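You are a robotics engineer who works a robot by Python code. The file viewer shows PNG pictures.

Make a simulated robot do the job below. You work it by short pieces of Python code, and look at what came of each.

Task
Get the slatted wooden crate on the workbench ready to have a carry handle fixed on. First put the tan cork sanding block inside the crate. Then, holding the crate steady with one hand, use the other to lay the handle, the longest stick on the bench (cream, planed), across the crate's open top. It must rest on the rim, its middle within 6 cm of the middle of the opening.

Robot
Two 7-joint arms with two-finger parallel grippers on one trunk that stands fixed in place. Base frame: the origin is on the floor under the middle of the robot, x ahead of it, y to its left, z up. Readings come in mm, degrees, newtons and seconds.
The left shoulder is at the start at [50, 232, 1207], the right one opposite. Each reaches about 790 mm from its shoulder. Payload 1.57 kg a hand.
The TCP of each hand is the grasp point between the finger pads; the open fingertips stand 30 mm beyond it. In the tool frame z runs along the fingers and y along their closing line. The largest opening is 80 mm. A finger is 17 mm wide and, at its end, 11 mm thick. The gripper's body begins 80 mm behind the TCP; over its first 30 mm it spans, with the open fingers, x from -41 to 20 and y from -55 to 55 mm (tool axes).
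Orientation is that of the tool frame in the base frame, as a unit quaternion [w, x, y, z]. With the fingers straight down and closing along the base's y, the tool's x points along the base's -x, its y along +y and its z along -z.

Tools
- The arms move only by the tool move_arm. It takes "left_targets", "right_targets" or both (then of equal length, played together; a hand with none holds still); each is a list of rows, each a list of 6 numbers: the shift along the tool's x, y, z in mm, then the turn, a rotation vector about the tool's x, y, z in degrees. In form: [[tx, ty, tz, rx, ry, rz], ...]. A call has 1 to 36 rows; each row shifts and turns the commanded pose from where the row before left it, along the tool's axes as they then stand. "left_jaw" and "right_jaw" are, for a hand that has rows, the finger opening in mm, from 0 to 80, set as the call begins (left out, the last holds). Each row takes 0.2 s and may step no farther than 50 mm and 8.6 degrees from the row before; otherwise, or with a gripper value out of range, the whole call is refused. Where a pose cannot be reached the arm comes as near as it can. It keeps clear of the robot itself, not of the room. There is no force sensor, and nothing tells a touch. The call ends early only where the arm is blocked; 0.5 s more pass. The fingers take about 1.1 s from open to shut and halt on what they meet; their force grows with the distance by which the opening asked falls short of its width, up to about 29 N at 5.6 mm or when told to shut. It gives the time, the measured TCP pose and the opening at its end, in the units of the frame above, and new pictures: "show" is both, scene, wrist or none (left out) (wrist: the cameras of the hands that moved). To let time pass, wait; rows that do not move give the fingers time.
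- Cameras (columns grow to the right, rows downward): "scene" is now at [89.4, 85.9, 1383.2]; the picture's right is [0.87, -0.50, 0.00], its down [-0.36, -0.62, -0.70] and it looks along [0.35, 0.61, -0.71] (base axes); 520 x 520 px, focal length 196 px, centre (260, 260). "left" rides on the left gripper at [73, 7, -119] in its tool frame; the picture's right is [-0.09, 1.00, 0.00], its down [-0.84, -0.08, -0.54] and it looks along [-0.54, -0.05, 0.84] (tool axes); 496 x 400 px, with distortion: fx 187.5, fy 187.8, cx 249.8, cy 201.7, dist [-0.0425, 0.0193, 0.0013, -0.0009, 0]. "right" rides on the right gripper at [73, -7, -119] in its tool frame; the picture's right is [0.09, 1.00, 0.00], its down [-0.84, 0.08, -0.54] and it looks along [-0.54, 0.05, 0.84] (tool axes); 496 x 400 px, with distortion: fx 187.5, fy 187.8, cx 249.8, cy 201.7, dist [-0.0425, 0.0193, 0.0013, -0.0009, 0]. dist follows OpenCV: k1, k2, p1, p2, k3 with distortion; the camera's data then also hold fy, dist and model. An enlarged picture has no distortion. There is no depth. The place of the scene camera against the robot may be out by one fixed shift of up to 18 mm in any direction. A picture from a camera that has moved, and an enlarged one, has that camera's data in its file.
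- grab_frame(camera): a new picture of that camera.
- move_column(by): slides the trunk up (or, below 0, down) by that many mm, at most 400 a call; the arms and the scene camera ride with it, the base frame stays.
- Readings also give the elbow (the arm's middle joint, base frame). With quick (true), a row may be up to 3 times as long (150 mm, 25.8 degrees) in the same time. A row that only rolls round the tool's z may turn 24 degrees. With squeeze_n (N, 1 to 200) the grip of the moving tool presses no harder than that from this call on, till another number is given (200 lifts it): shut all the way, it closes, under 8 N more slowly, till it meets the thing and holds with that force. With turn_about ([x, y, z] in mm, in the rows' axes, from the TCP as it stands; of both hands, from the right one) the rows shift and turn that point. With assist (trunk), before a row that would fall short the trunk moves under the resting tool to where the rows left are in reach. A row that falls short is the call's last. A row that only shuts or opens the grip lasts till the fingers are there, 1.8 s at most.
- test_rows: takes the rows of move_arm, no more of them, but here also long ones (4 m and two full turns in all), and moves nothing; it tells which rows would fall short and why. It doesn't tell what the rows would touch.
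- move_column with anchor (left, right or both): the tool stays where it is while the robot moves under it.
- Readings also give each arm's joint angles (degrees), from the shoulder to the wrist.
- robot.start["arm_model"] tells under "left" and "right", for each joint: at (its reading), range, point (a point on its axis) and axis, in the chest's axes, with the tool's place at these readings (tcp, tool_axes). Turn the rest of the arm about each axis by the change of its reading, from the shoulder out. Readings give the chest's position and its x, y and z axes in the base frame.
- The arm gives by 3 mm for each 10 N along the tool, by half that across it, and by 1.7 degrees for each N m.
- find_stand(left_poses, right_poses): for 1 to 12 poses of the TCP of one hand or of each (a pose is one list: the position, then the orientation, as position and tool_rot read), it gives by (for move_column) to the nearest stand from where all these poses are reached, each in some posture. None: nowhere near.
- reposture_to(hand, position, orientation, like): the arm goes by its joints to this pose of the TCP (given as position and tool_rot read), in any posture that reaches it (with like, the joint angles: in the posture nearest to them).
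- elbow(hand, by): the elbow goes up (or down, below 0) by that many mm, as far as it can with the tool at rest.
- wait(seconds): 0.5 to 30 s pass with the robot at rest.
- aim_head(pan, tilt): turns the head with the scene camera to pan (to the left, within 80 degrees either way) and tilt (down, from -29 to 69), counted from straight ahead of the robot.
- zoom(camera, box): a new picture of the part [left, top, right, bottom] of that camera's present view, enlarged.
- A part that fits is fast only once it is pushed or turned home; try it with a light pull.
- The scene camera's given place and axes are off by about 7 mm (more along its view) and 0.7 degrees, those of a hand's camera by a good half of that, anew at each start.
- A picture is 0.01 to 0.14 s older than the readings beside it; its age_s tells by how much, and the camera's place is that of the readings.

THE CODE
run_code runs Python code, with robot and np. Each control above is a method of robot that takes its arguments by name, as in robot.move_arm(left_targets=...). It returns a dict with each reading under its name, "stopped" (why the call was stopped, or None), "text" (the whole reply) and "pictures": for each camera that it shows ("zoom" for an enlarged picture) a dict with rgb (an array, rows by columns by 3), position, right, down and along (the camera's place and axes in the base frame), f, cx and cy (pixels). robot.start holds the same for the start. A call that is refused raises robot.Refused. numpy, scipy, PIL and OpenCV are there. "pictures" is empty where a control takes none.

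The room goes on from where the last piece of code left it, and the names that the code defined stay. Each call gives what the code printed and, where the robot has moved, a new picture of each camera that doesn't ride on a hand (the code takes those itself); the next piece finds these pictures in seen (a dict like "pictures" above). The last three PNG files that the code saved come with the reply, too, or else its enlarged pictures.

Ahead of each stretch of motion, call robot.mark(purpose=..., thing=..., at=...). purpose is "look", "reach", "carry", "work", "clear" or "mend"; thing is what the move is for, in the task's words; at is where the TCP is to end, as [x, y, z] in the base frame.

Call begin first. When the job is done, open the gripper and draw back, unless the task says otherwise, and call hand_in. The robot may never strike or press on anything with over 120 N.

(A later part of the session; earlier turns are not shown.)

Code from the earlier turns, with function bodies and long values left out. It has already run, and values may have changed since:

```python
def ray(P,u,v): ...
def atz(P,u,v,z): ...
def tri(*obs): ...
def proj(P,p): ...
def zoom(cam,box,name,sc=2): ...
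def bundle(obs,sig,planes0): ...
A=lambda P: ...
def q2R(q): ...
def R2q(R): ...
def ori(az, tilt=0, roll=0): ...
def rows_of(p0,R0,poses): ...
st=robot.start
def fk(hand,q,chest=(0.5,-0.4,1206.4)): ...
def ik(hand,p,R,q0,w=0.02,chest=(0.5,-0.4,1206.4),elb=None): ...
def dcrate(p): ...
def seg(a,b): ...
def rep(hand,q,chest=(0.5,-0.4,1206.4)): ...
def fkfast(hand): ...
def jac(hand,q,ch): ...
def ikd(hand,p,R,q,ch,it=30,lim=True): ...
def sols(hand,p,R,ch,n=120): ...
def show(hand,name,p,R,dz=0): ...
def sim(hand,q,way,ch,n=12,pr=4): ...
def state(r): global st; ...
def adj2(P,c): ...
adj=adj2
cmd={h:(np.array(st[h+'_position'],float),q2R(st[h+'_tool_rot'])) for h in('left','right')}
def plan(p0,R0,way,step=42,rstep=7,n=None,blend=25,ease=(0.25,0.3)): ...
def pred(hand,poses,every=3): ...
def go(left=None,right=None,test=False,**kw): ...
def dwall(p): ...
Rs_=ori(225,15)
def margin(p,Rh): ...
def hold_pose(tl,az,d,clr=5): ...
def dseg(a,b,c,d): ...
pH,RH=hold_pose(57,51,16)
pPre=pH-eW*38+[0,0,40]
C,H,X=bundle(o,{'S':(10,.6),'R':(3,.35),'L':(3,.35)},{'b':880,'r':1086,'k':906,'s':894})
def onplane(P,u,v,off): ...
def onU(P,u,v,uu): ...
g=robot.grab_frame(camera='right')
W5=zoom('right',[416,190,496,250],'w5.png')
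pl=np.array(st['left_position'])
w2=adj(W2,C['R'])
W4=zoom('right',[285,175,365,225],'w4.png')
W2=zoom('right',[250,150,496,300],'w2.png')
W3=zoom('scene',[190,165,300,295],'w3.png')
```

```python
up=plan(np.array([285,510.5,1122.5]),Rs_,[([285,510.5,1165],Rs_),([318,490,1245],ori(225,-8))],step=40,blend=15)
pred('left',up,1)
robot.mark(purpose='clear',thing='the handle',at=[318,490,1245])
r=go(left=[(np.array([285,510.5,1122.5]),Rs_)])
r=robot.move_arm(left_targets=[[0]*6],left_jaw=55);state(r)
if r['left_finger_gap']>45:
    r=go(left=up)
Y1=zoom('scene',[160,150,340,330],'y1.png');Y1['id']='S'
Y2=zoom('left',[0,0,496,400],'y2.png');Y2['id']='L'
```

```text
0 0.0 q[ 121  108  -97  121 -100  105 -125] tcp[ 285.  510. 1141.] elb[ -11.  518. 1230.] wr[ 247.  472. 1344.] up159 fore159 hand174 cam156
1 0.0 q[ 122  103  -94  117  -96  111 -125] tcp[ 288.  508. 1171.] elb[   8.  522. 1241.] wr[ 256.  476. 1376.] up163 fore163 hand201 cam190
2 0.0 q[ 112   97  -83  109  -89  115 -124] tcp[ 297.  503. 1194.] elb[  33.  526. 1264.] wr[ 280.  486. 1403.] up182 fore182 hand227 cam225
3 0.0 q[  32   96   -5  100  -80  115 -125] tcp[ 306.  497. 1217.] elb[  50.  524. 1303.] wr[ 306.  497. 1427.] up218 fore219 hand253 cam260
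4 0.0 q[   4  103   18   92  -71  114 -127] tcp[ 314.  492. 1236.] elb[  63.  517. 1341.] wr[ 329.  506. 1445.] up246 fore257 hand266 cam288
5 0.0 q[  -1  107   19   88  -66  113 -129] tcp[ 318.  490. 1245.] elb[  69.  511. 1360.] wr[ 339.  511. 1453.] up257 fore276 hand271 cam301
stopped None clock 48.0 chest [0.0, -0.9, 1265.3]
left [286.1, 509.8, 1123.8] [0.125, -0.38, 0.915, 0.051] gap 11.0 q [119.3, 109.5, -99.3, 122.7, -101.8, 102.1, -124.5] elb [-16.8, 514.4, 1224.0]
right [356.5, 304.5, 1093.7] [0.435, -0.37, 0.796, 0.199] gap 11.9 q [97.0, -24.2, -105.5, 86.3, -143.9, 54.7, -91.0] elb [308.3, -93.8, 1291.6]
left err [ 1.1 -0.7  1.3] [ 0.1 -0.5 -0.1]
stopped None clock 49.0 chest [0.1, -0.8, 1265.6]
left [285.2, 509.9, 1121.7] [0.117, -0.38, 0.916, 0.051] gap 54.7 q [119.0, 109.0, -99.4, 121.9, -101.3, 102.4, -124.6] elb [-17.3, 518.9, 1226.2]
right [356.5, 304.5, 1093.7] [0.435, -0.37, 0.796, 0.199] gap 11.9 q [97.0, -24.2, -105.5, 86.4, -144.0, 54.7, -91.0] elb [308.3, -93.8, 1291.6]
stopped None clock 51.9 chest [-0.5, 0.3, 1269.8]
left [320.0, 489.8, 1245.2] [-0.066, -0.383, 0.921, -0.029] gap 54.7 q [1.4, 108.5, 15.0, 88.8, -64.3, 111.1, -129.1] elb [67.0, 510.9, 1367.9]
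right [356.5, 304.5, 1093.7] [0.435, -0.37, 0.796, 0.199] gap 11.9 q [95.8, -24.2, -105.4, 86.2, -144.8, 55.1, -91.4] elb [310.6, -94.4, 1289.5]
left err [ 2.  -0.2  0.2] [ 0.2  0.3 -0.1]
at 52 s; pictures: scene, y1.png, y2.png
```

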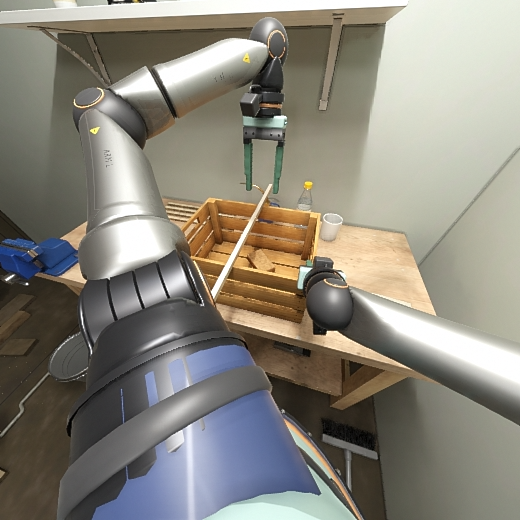

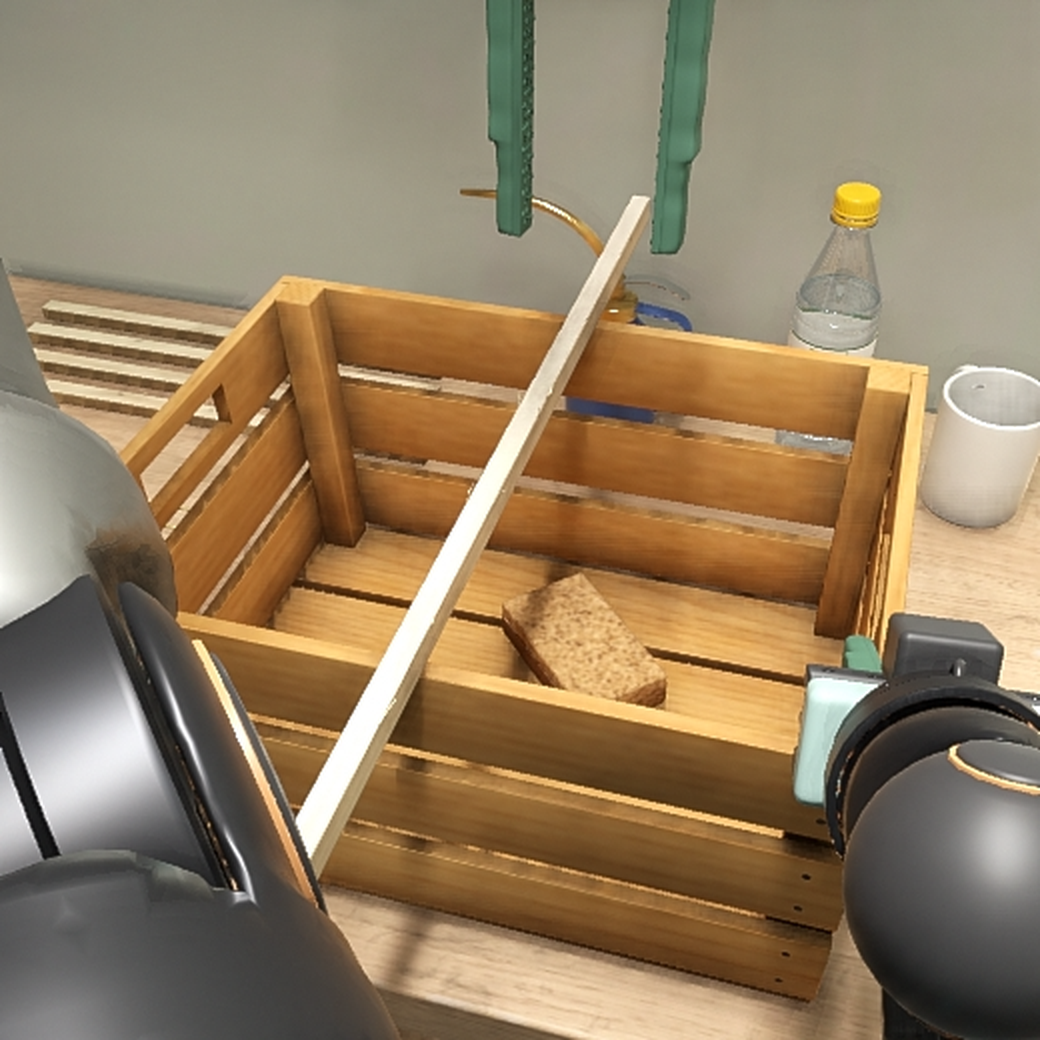

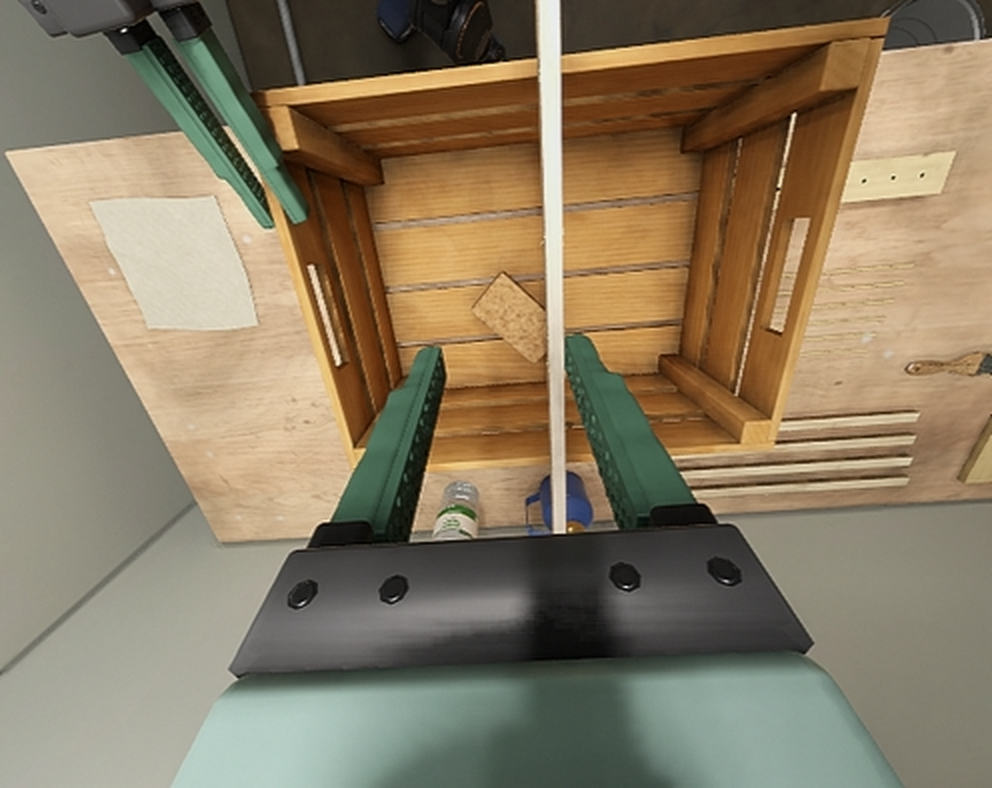

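```python
back=plan(*cmd['right'],[(pPre,RH),([305,205,1195],ori(225,45))],step=38,blend=15)
pred('right',back,1)
robot.mark(purpose='clear',thing='slatted wooden crate',at=[305,205,1195])
r=robot.move_arm(right_targets=[[0]*6],right_jaw=55);state(r)
if r['right_finger_gap']>45:
    r=go(right=back)
F1=zoom('scene',[150,140,370,360],'f1.png');F1['id']='S'
F2=zoom('right',[100,0,496,320],'f2.png');F2['id']='R'
f1=adj(F1,C['S'])
print({n:proj(f1,X[n]).round() for n in('crate_top_near_right','crate_top_far_right','crate_top_far_left','nail')})
```

```text
0 0.0 q[  98  -22 -104   91 -144   56  -92] tcp[ 347.  296. 1106.] elb[ 314. -104. 1300.] wr[ 237.  159. 1221.] up431 fore196 hand73 cam108
1 0.0 q[ 101  -19 -101   97 -141   59  -91] tcp[ 333.  281. 1128.] elb[ 317. -115. 1316.] wr[ 222.  145. 1244.] up449 fore227 hand102 cam135
2 0.0 q[ 104  -17  -97  102 -135   63  -92] tcp[ 322.  259. 1150.] elb[ 318. -128. 1335.] wr[ 212.  130. 1273.] up470 fore260 hand134 cam167
3 0.0 q[ 108  -14  -93  105 -126   68  -94] tcp[ 315.  235. 1170.] elb[ 318. -142. 1354.] wr[ 206.  116. 1305.] up492 fore293 hand166 cam201
4 0.0 q[ 110  -11  -89  108 -119   71  -96] tcp[ 308.  214. 1187.] elb[ 317. -154. 1368.] wr[ 202.  105. 1332.] up509 fore321 hand193 cam230
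5 0.0 q[ 111  -10  -87  108 -116   73  -97] tcp[ 305.  205. 1195.] elb[ 316. -159. 1374.] wr[ 200.  100. 1343.] up517 fore334 hand206 cam243
stopped None clock 52.8 chest [-0.6, 0.3, 1269.8]
left [319.9, 490.0, 1245.1] [-0.064, -0.382, 0.922, -0.027] gap 54.7 q [1.4, 108.5, 14.9, 88.9, -64.5, 111.1, -129.2] elb [67.0, 510.9, 1367.9]
right [356.3, 304.5, 1093.7] [0.431, -0.38, 0.792, 0.206] gap 55.3 q [95.8, -23.4, -105.4, 86.6, -144.8, 53.5, -92.3] elb [311.3, -96.7, 1292.8]
stopped None clock 54.4 chest [-0.5, 0.2, 1269.8]
left [320.0, 489.9, 1245.0] [-0.064, -0.382, 0.922, -0.027] gap 54.7 q [1.4, 108.6, 14.9, 88.9, -64.5, 111.1, -129.2] elb [67.0, 510.9, 1367.9]
right [303.6, 203.9, 1193.0] [0.353, -0.354, 0.853, 0.149] gap 55.3 q [111.0, -10.3, -87.1, 108.4, -115.7, 72.5, -96.8] elb [315.0, -159.3, 1372.7]
right err [-1.4 -1.1 -2. ] [-0.3 -0.1  0. ]
{'crate_top_near_right': array([774., 679.]), 'crate_top_far_right': array([808., 349.]), 'crate_top_far_left': array([279., 274.]), 'nail': array([727., 689.])}
at 54 s; pictures: scene, f1.png, f2.png
```

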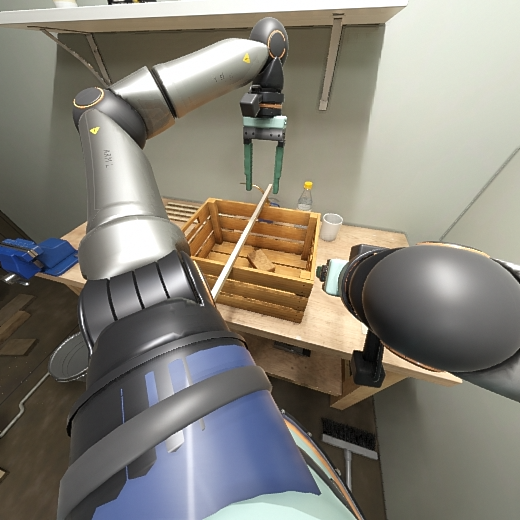

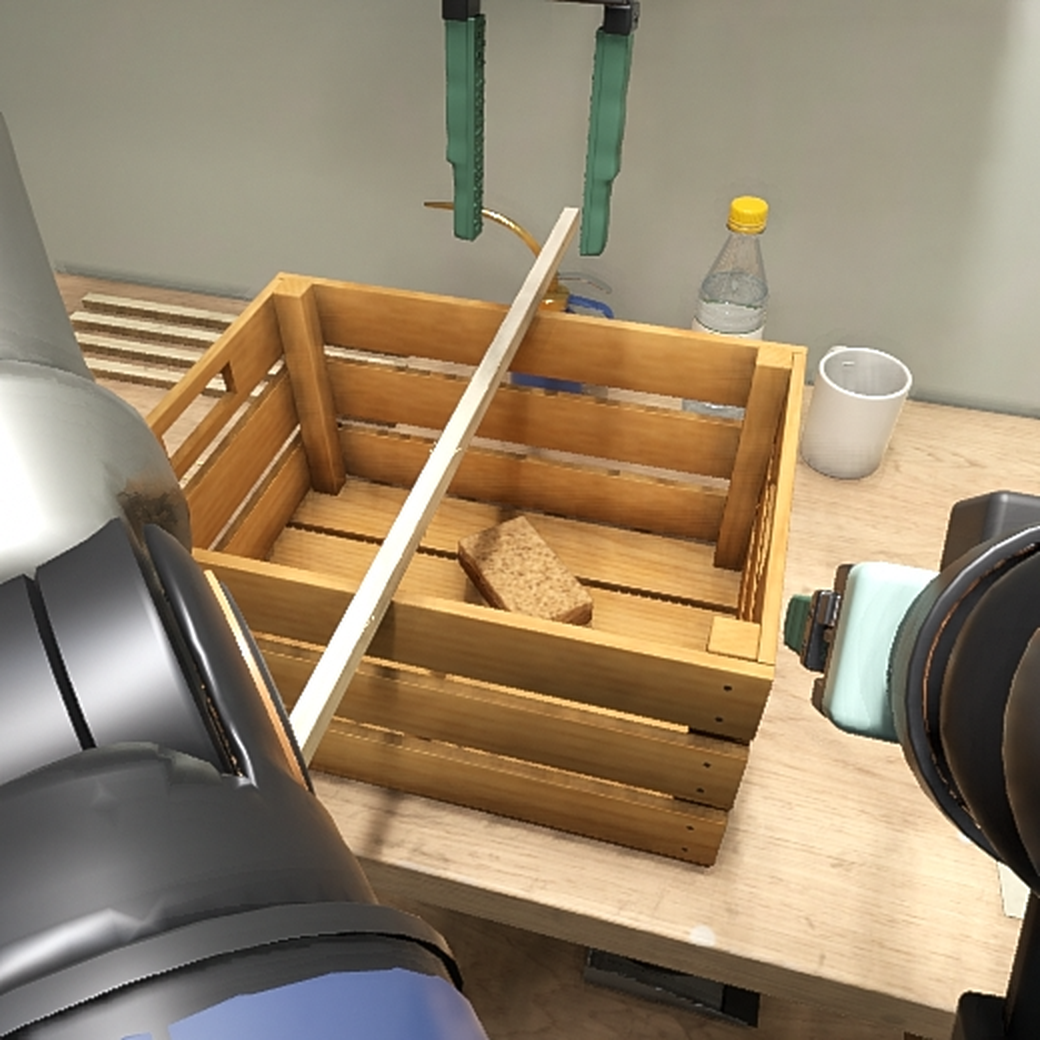

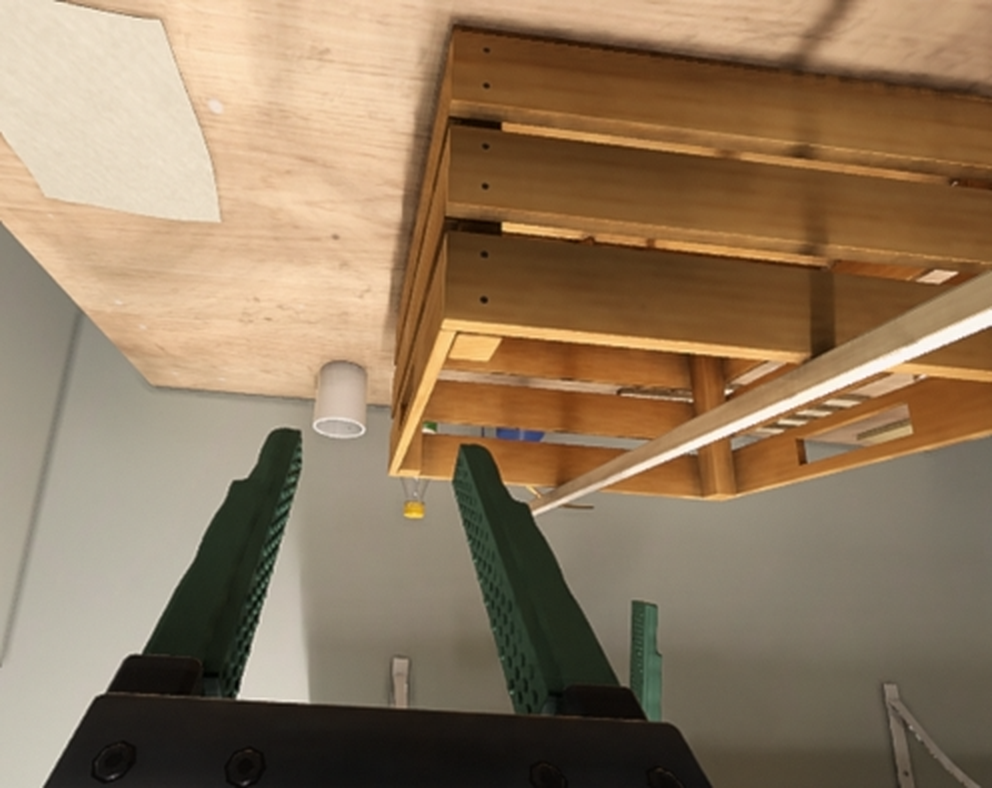

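```python
a_=atz(f1,572,208,1104);b_=atz(f1,303,720,1104);d_=(b_-a_)/np.linalg.norm(b_-a_);m_=a_+d_*551/2
c_=(atz(f1,773,679,1086.4)+atz(f1,279,273,1086.4))/2
print('far end',a_.round(),'middle',m_.round(),'opening middle',c_.round(),'off',np.linalg.norm((m_-c_)[:2]).round(1))
```

```text
far end [ 488.  712. 1104.] middle [ 293.  517. 1104.] opening middle [ 290.  516. 1086.] off 3.8
at 54 s; pictures: none, as the robot has not moved
```

Request:
hand_in()

```text
Handed in.
```

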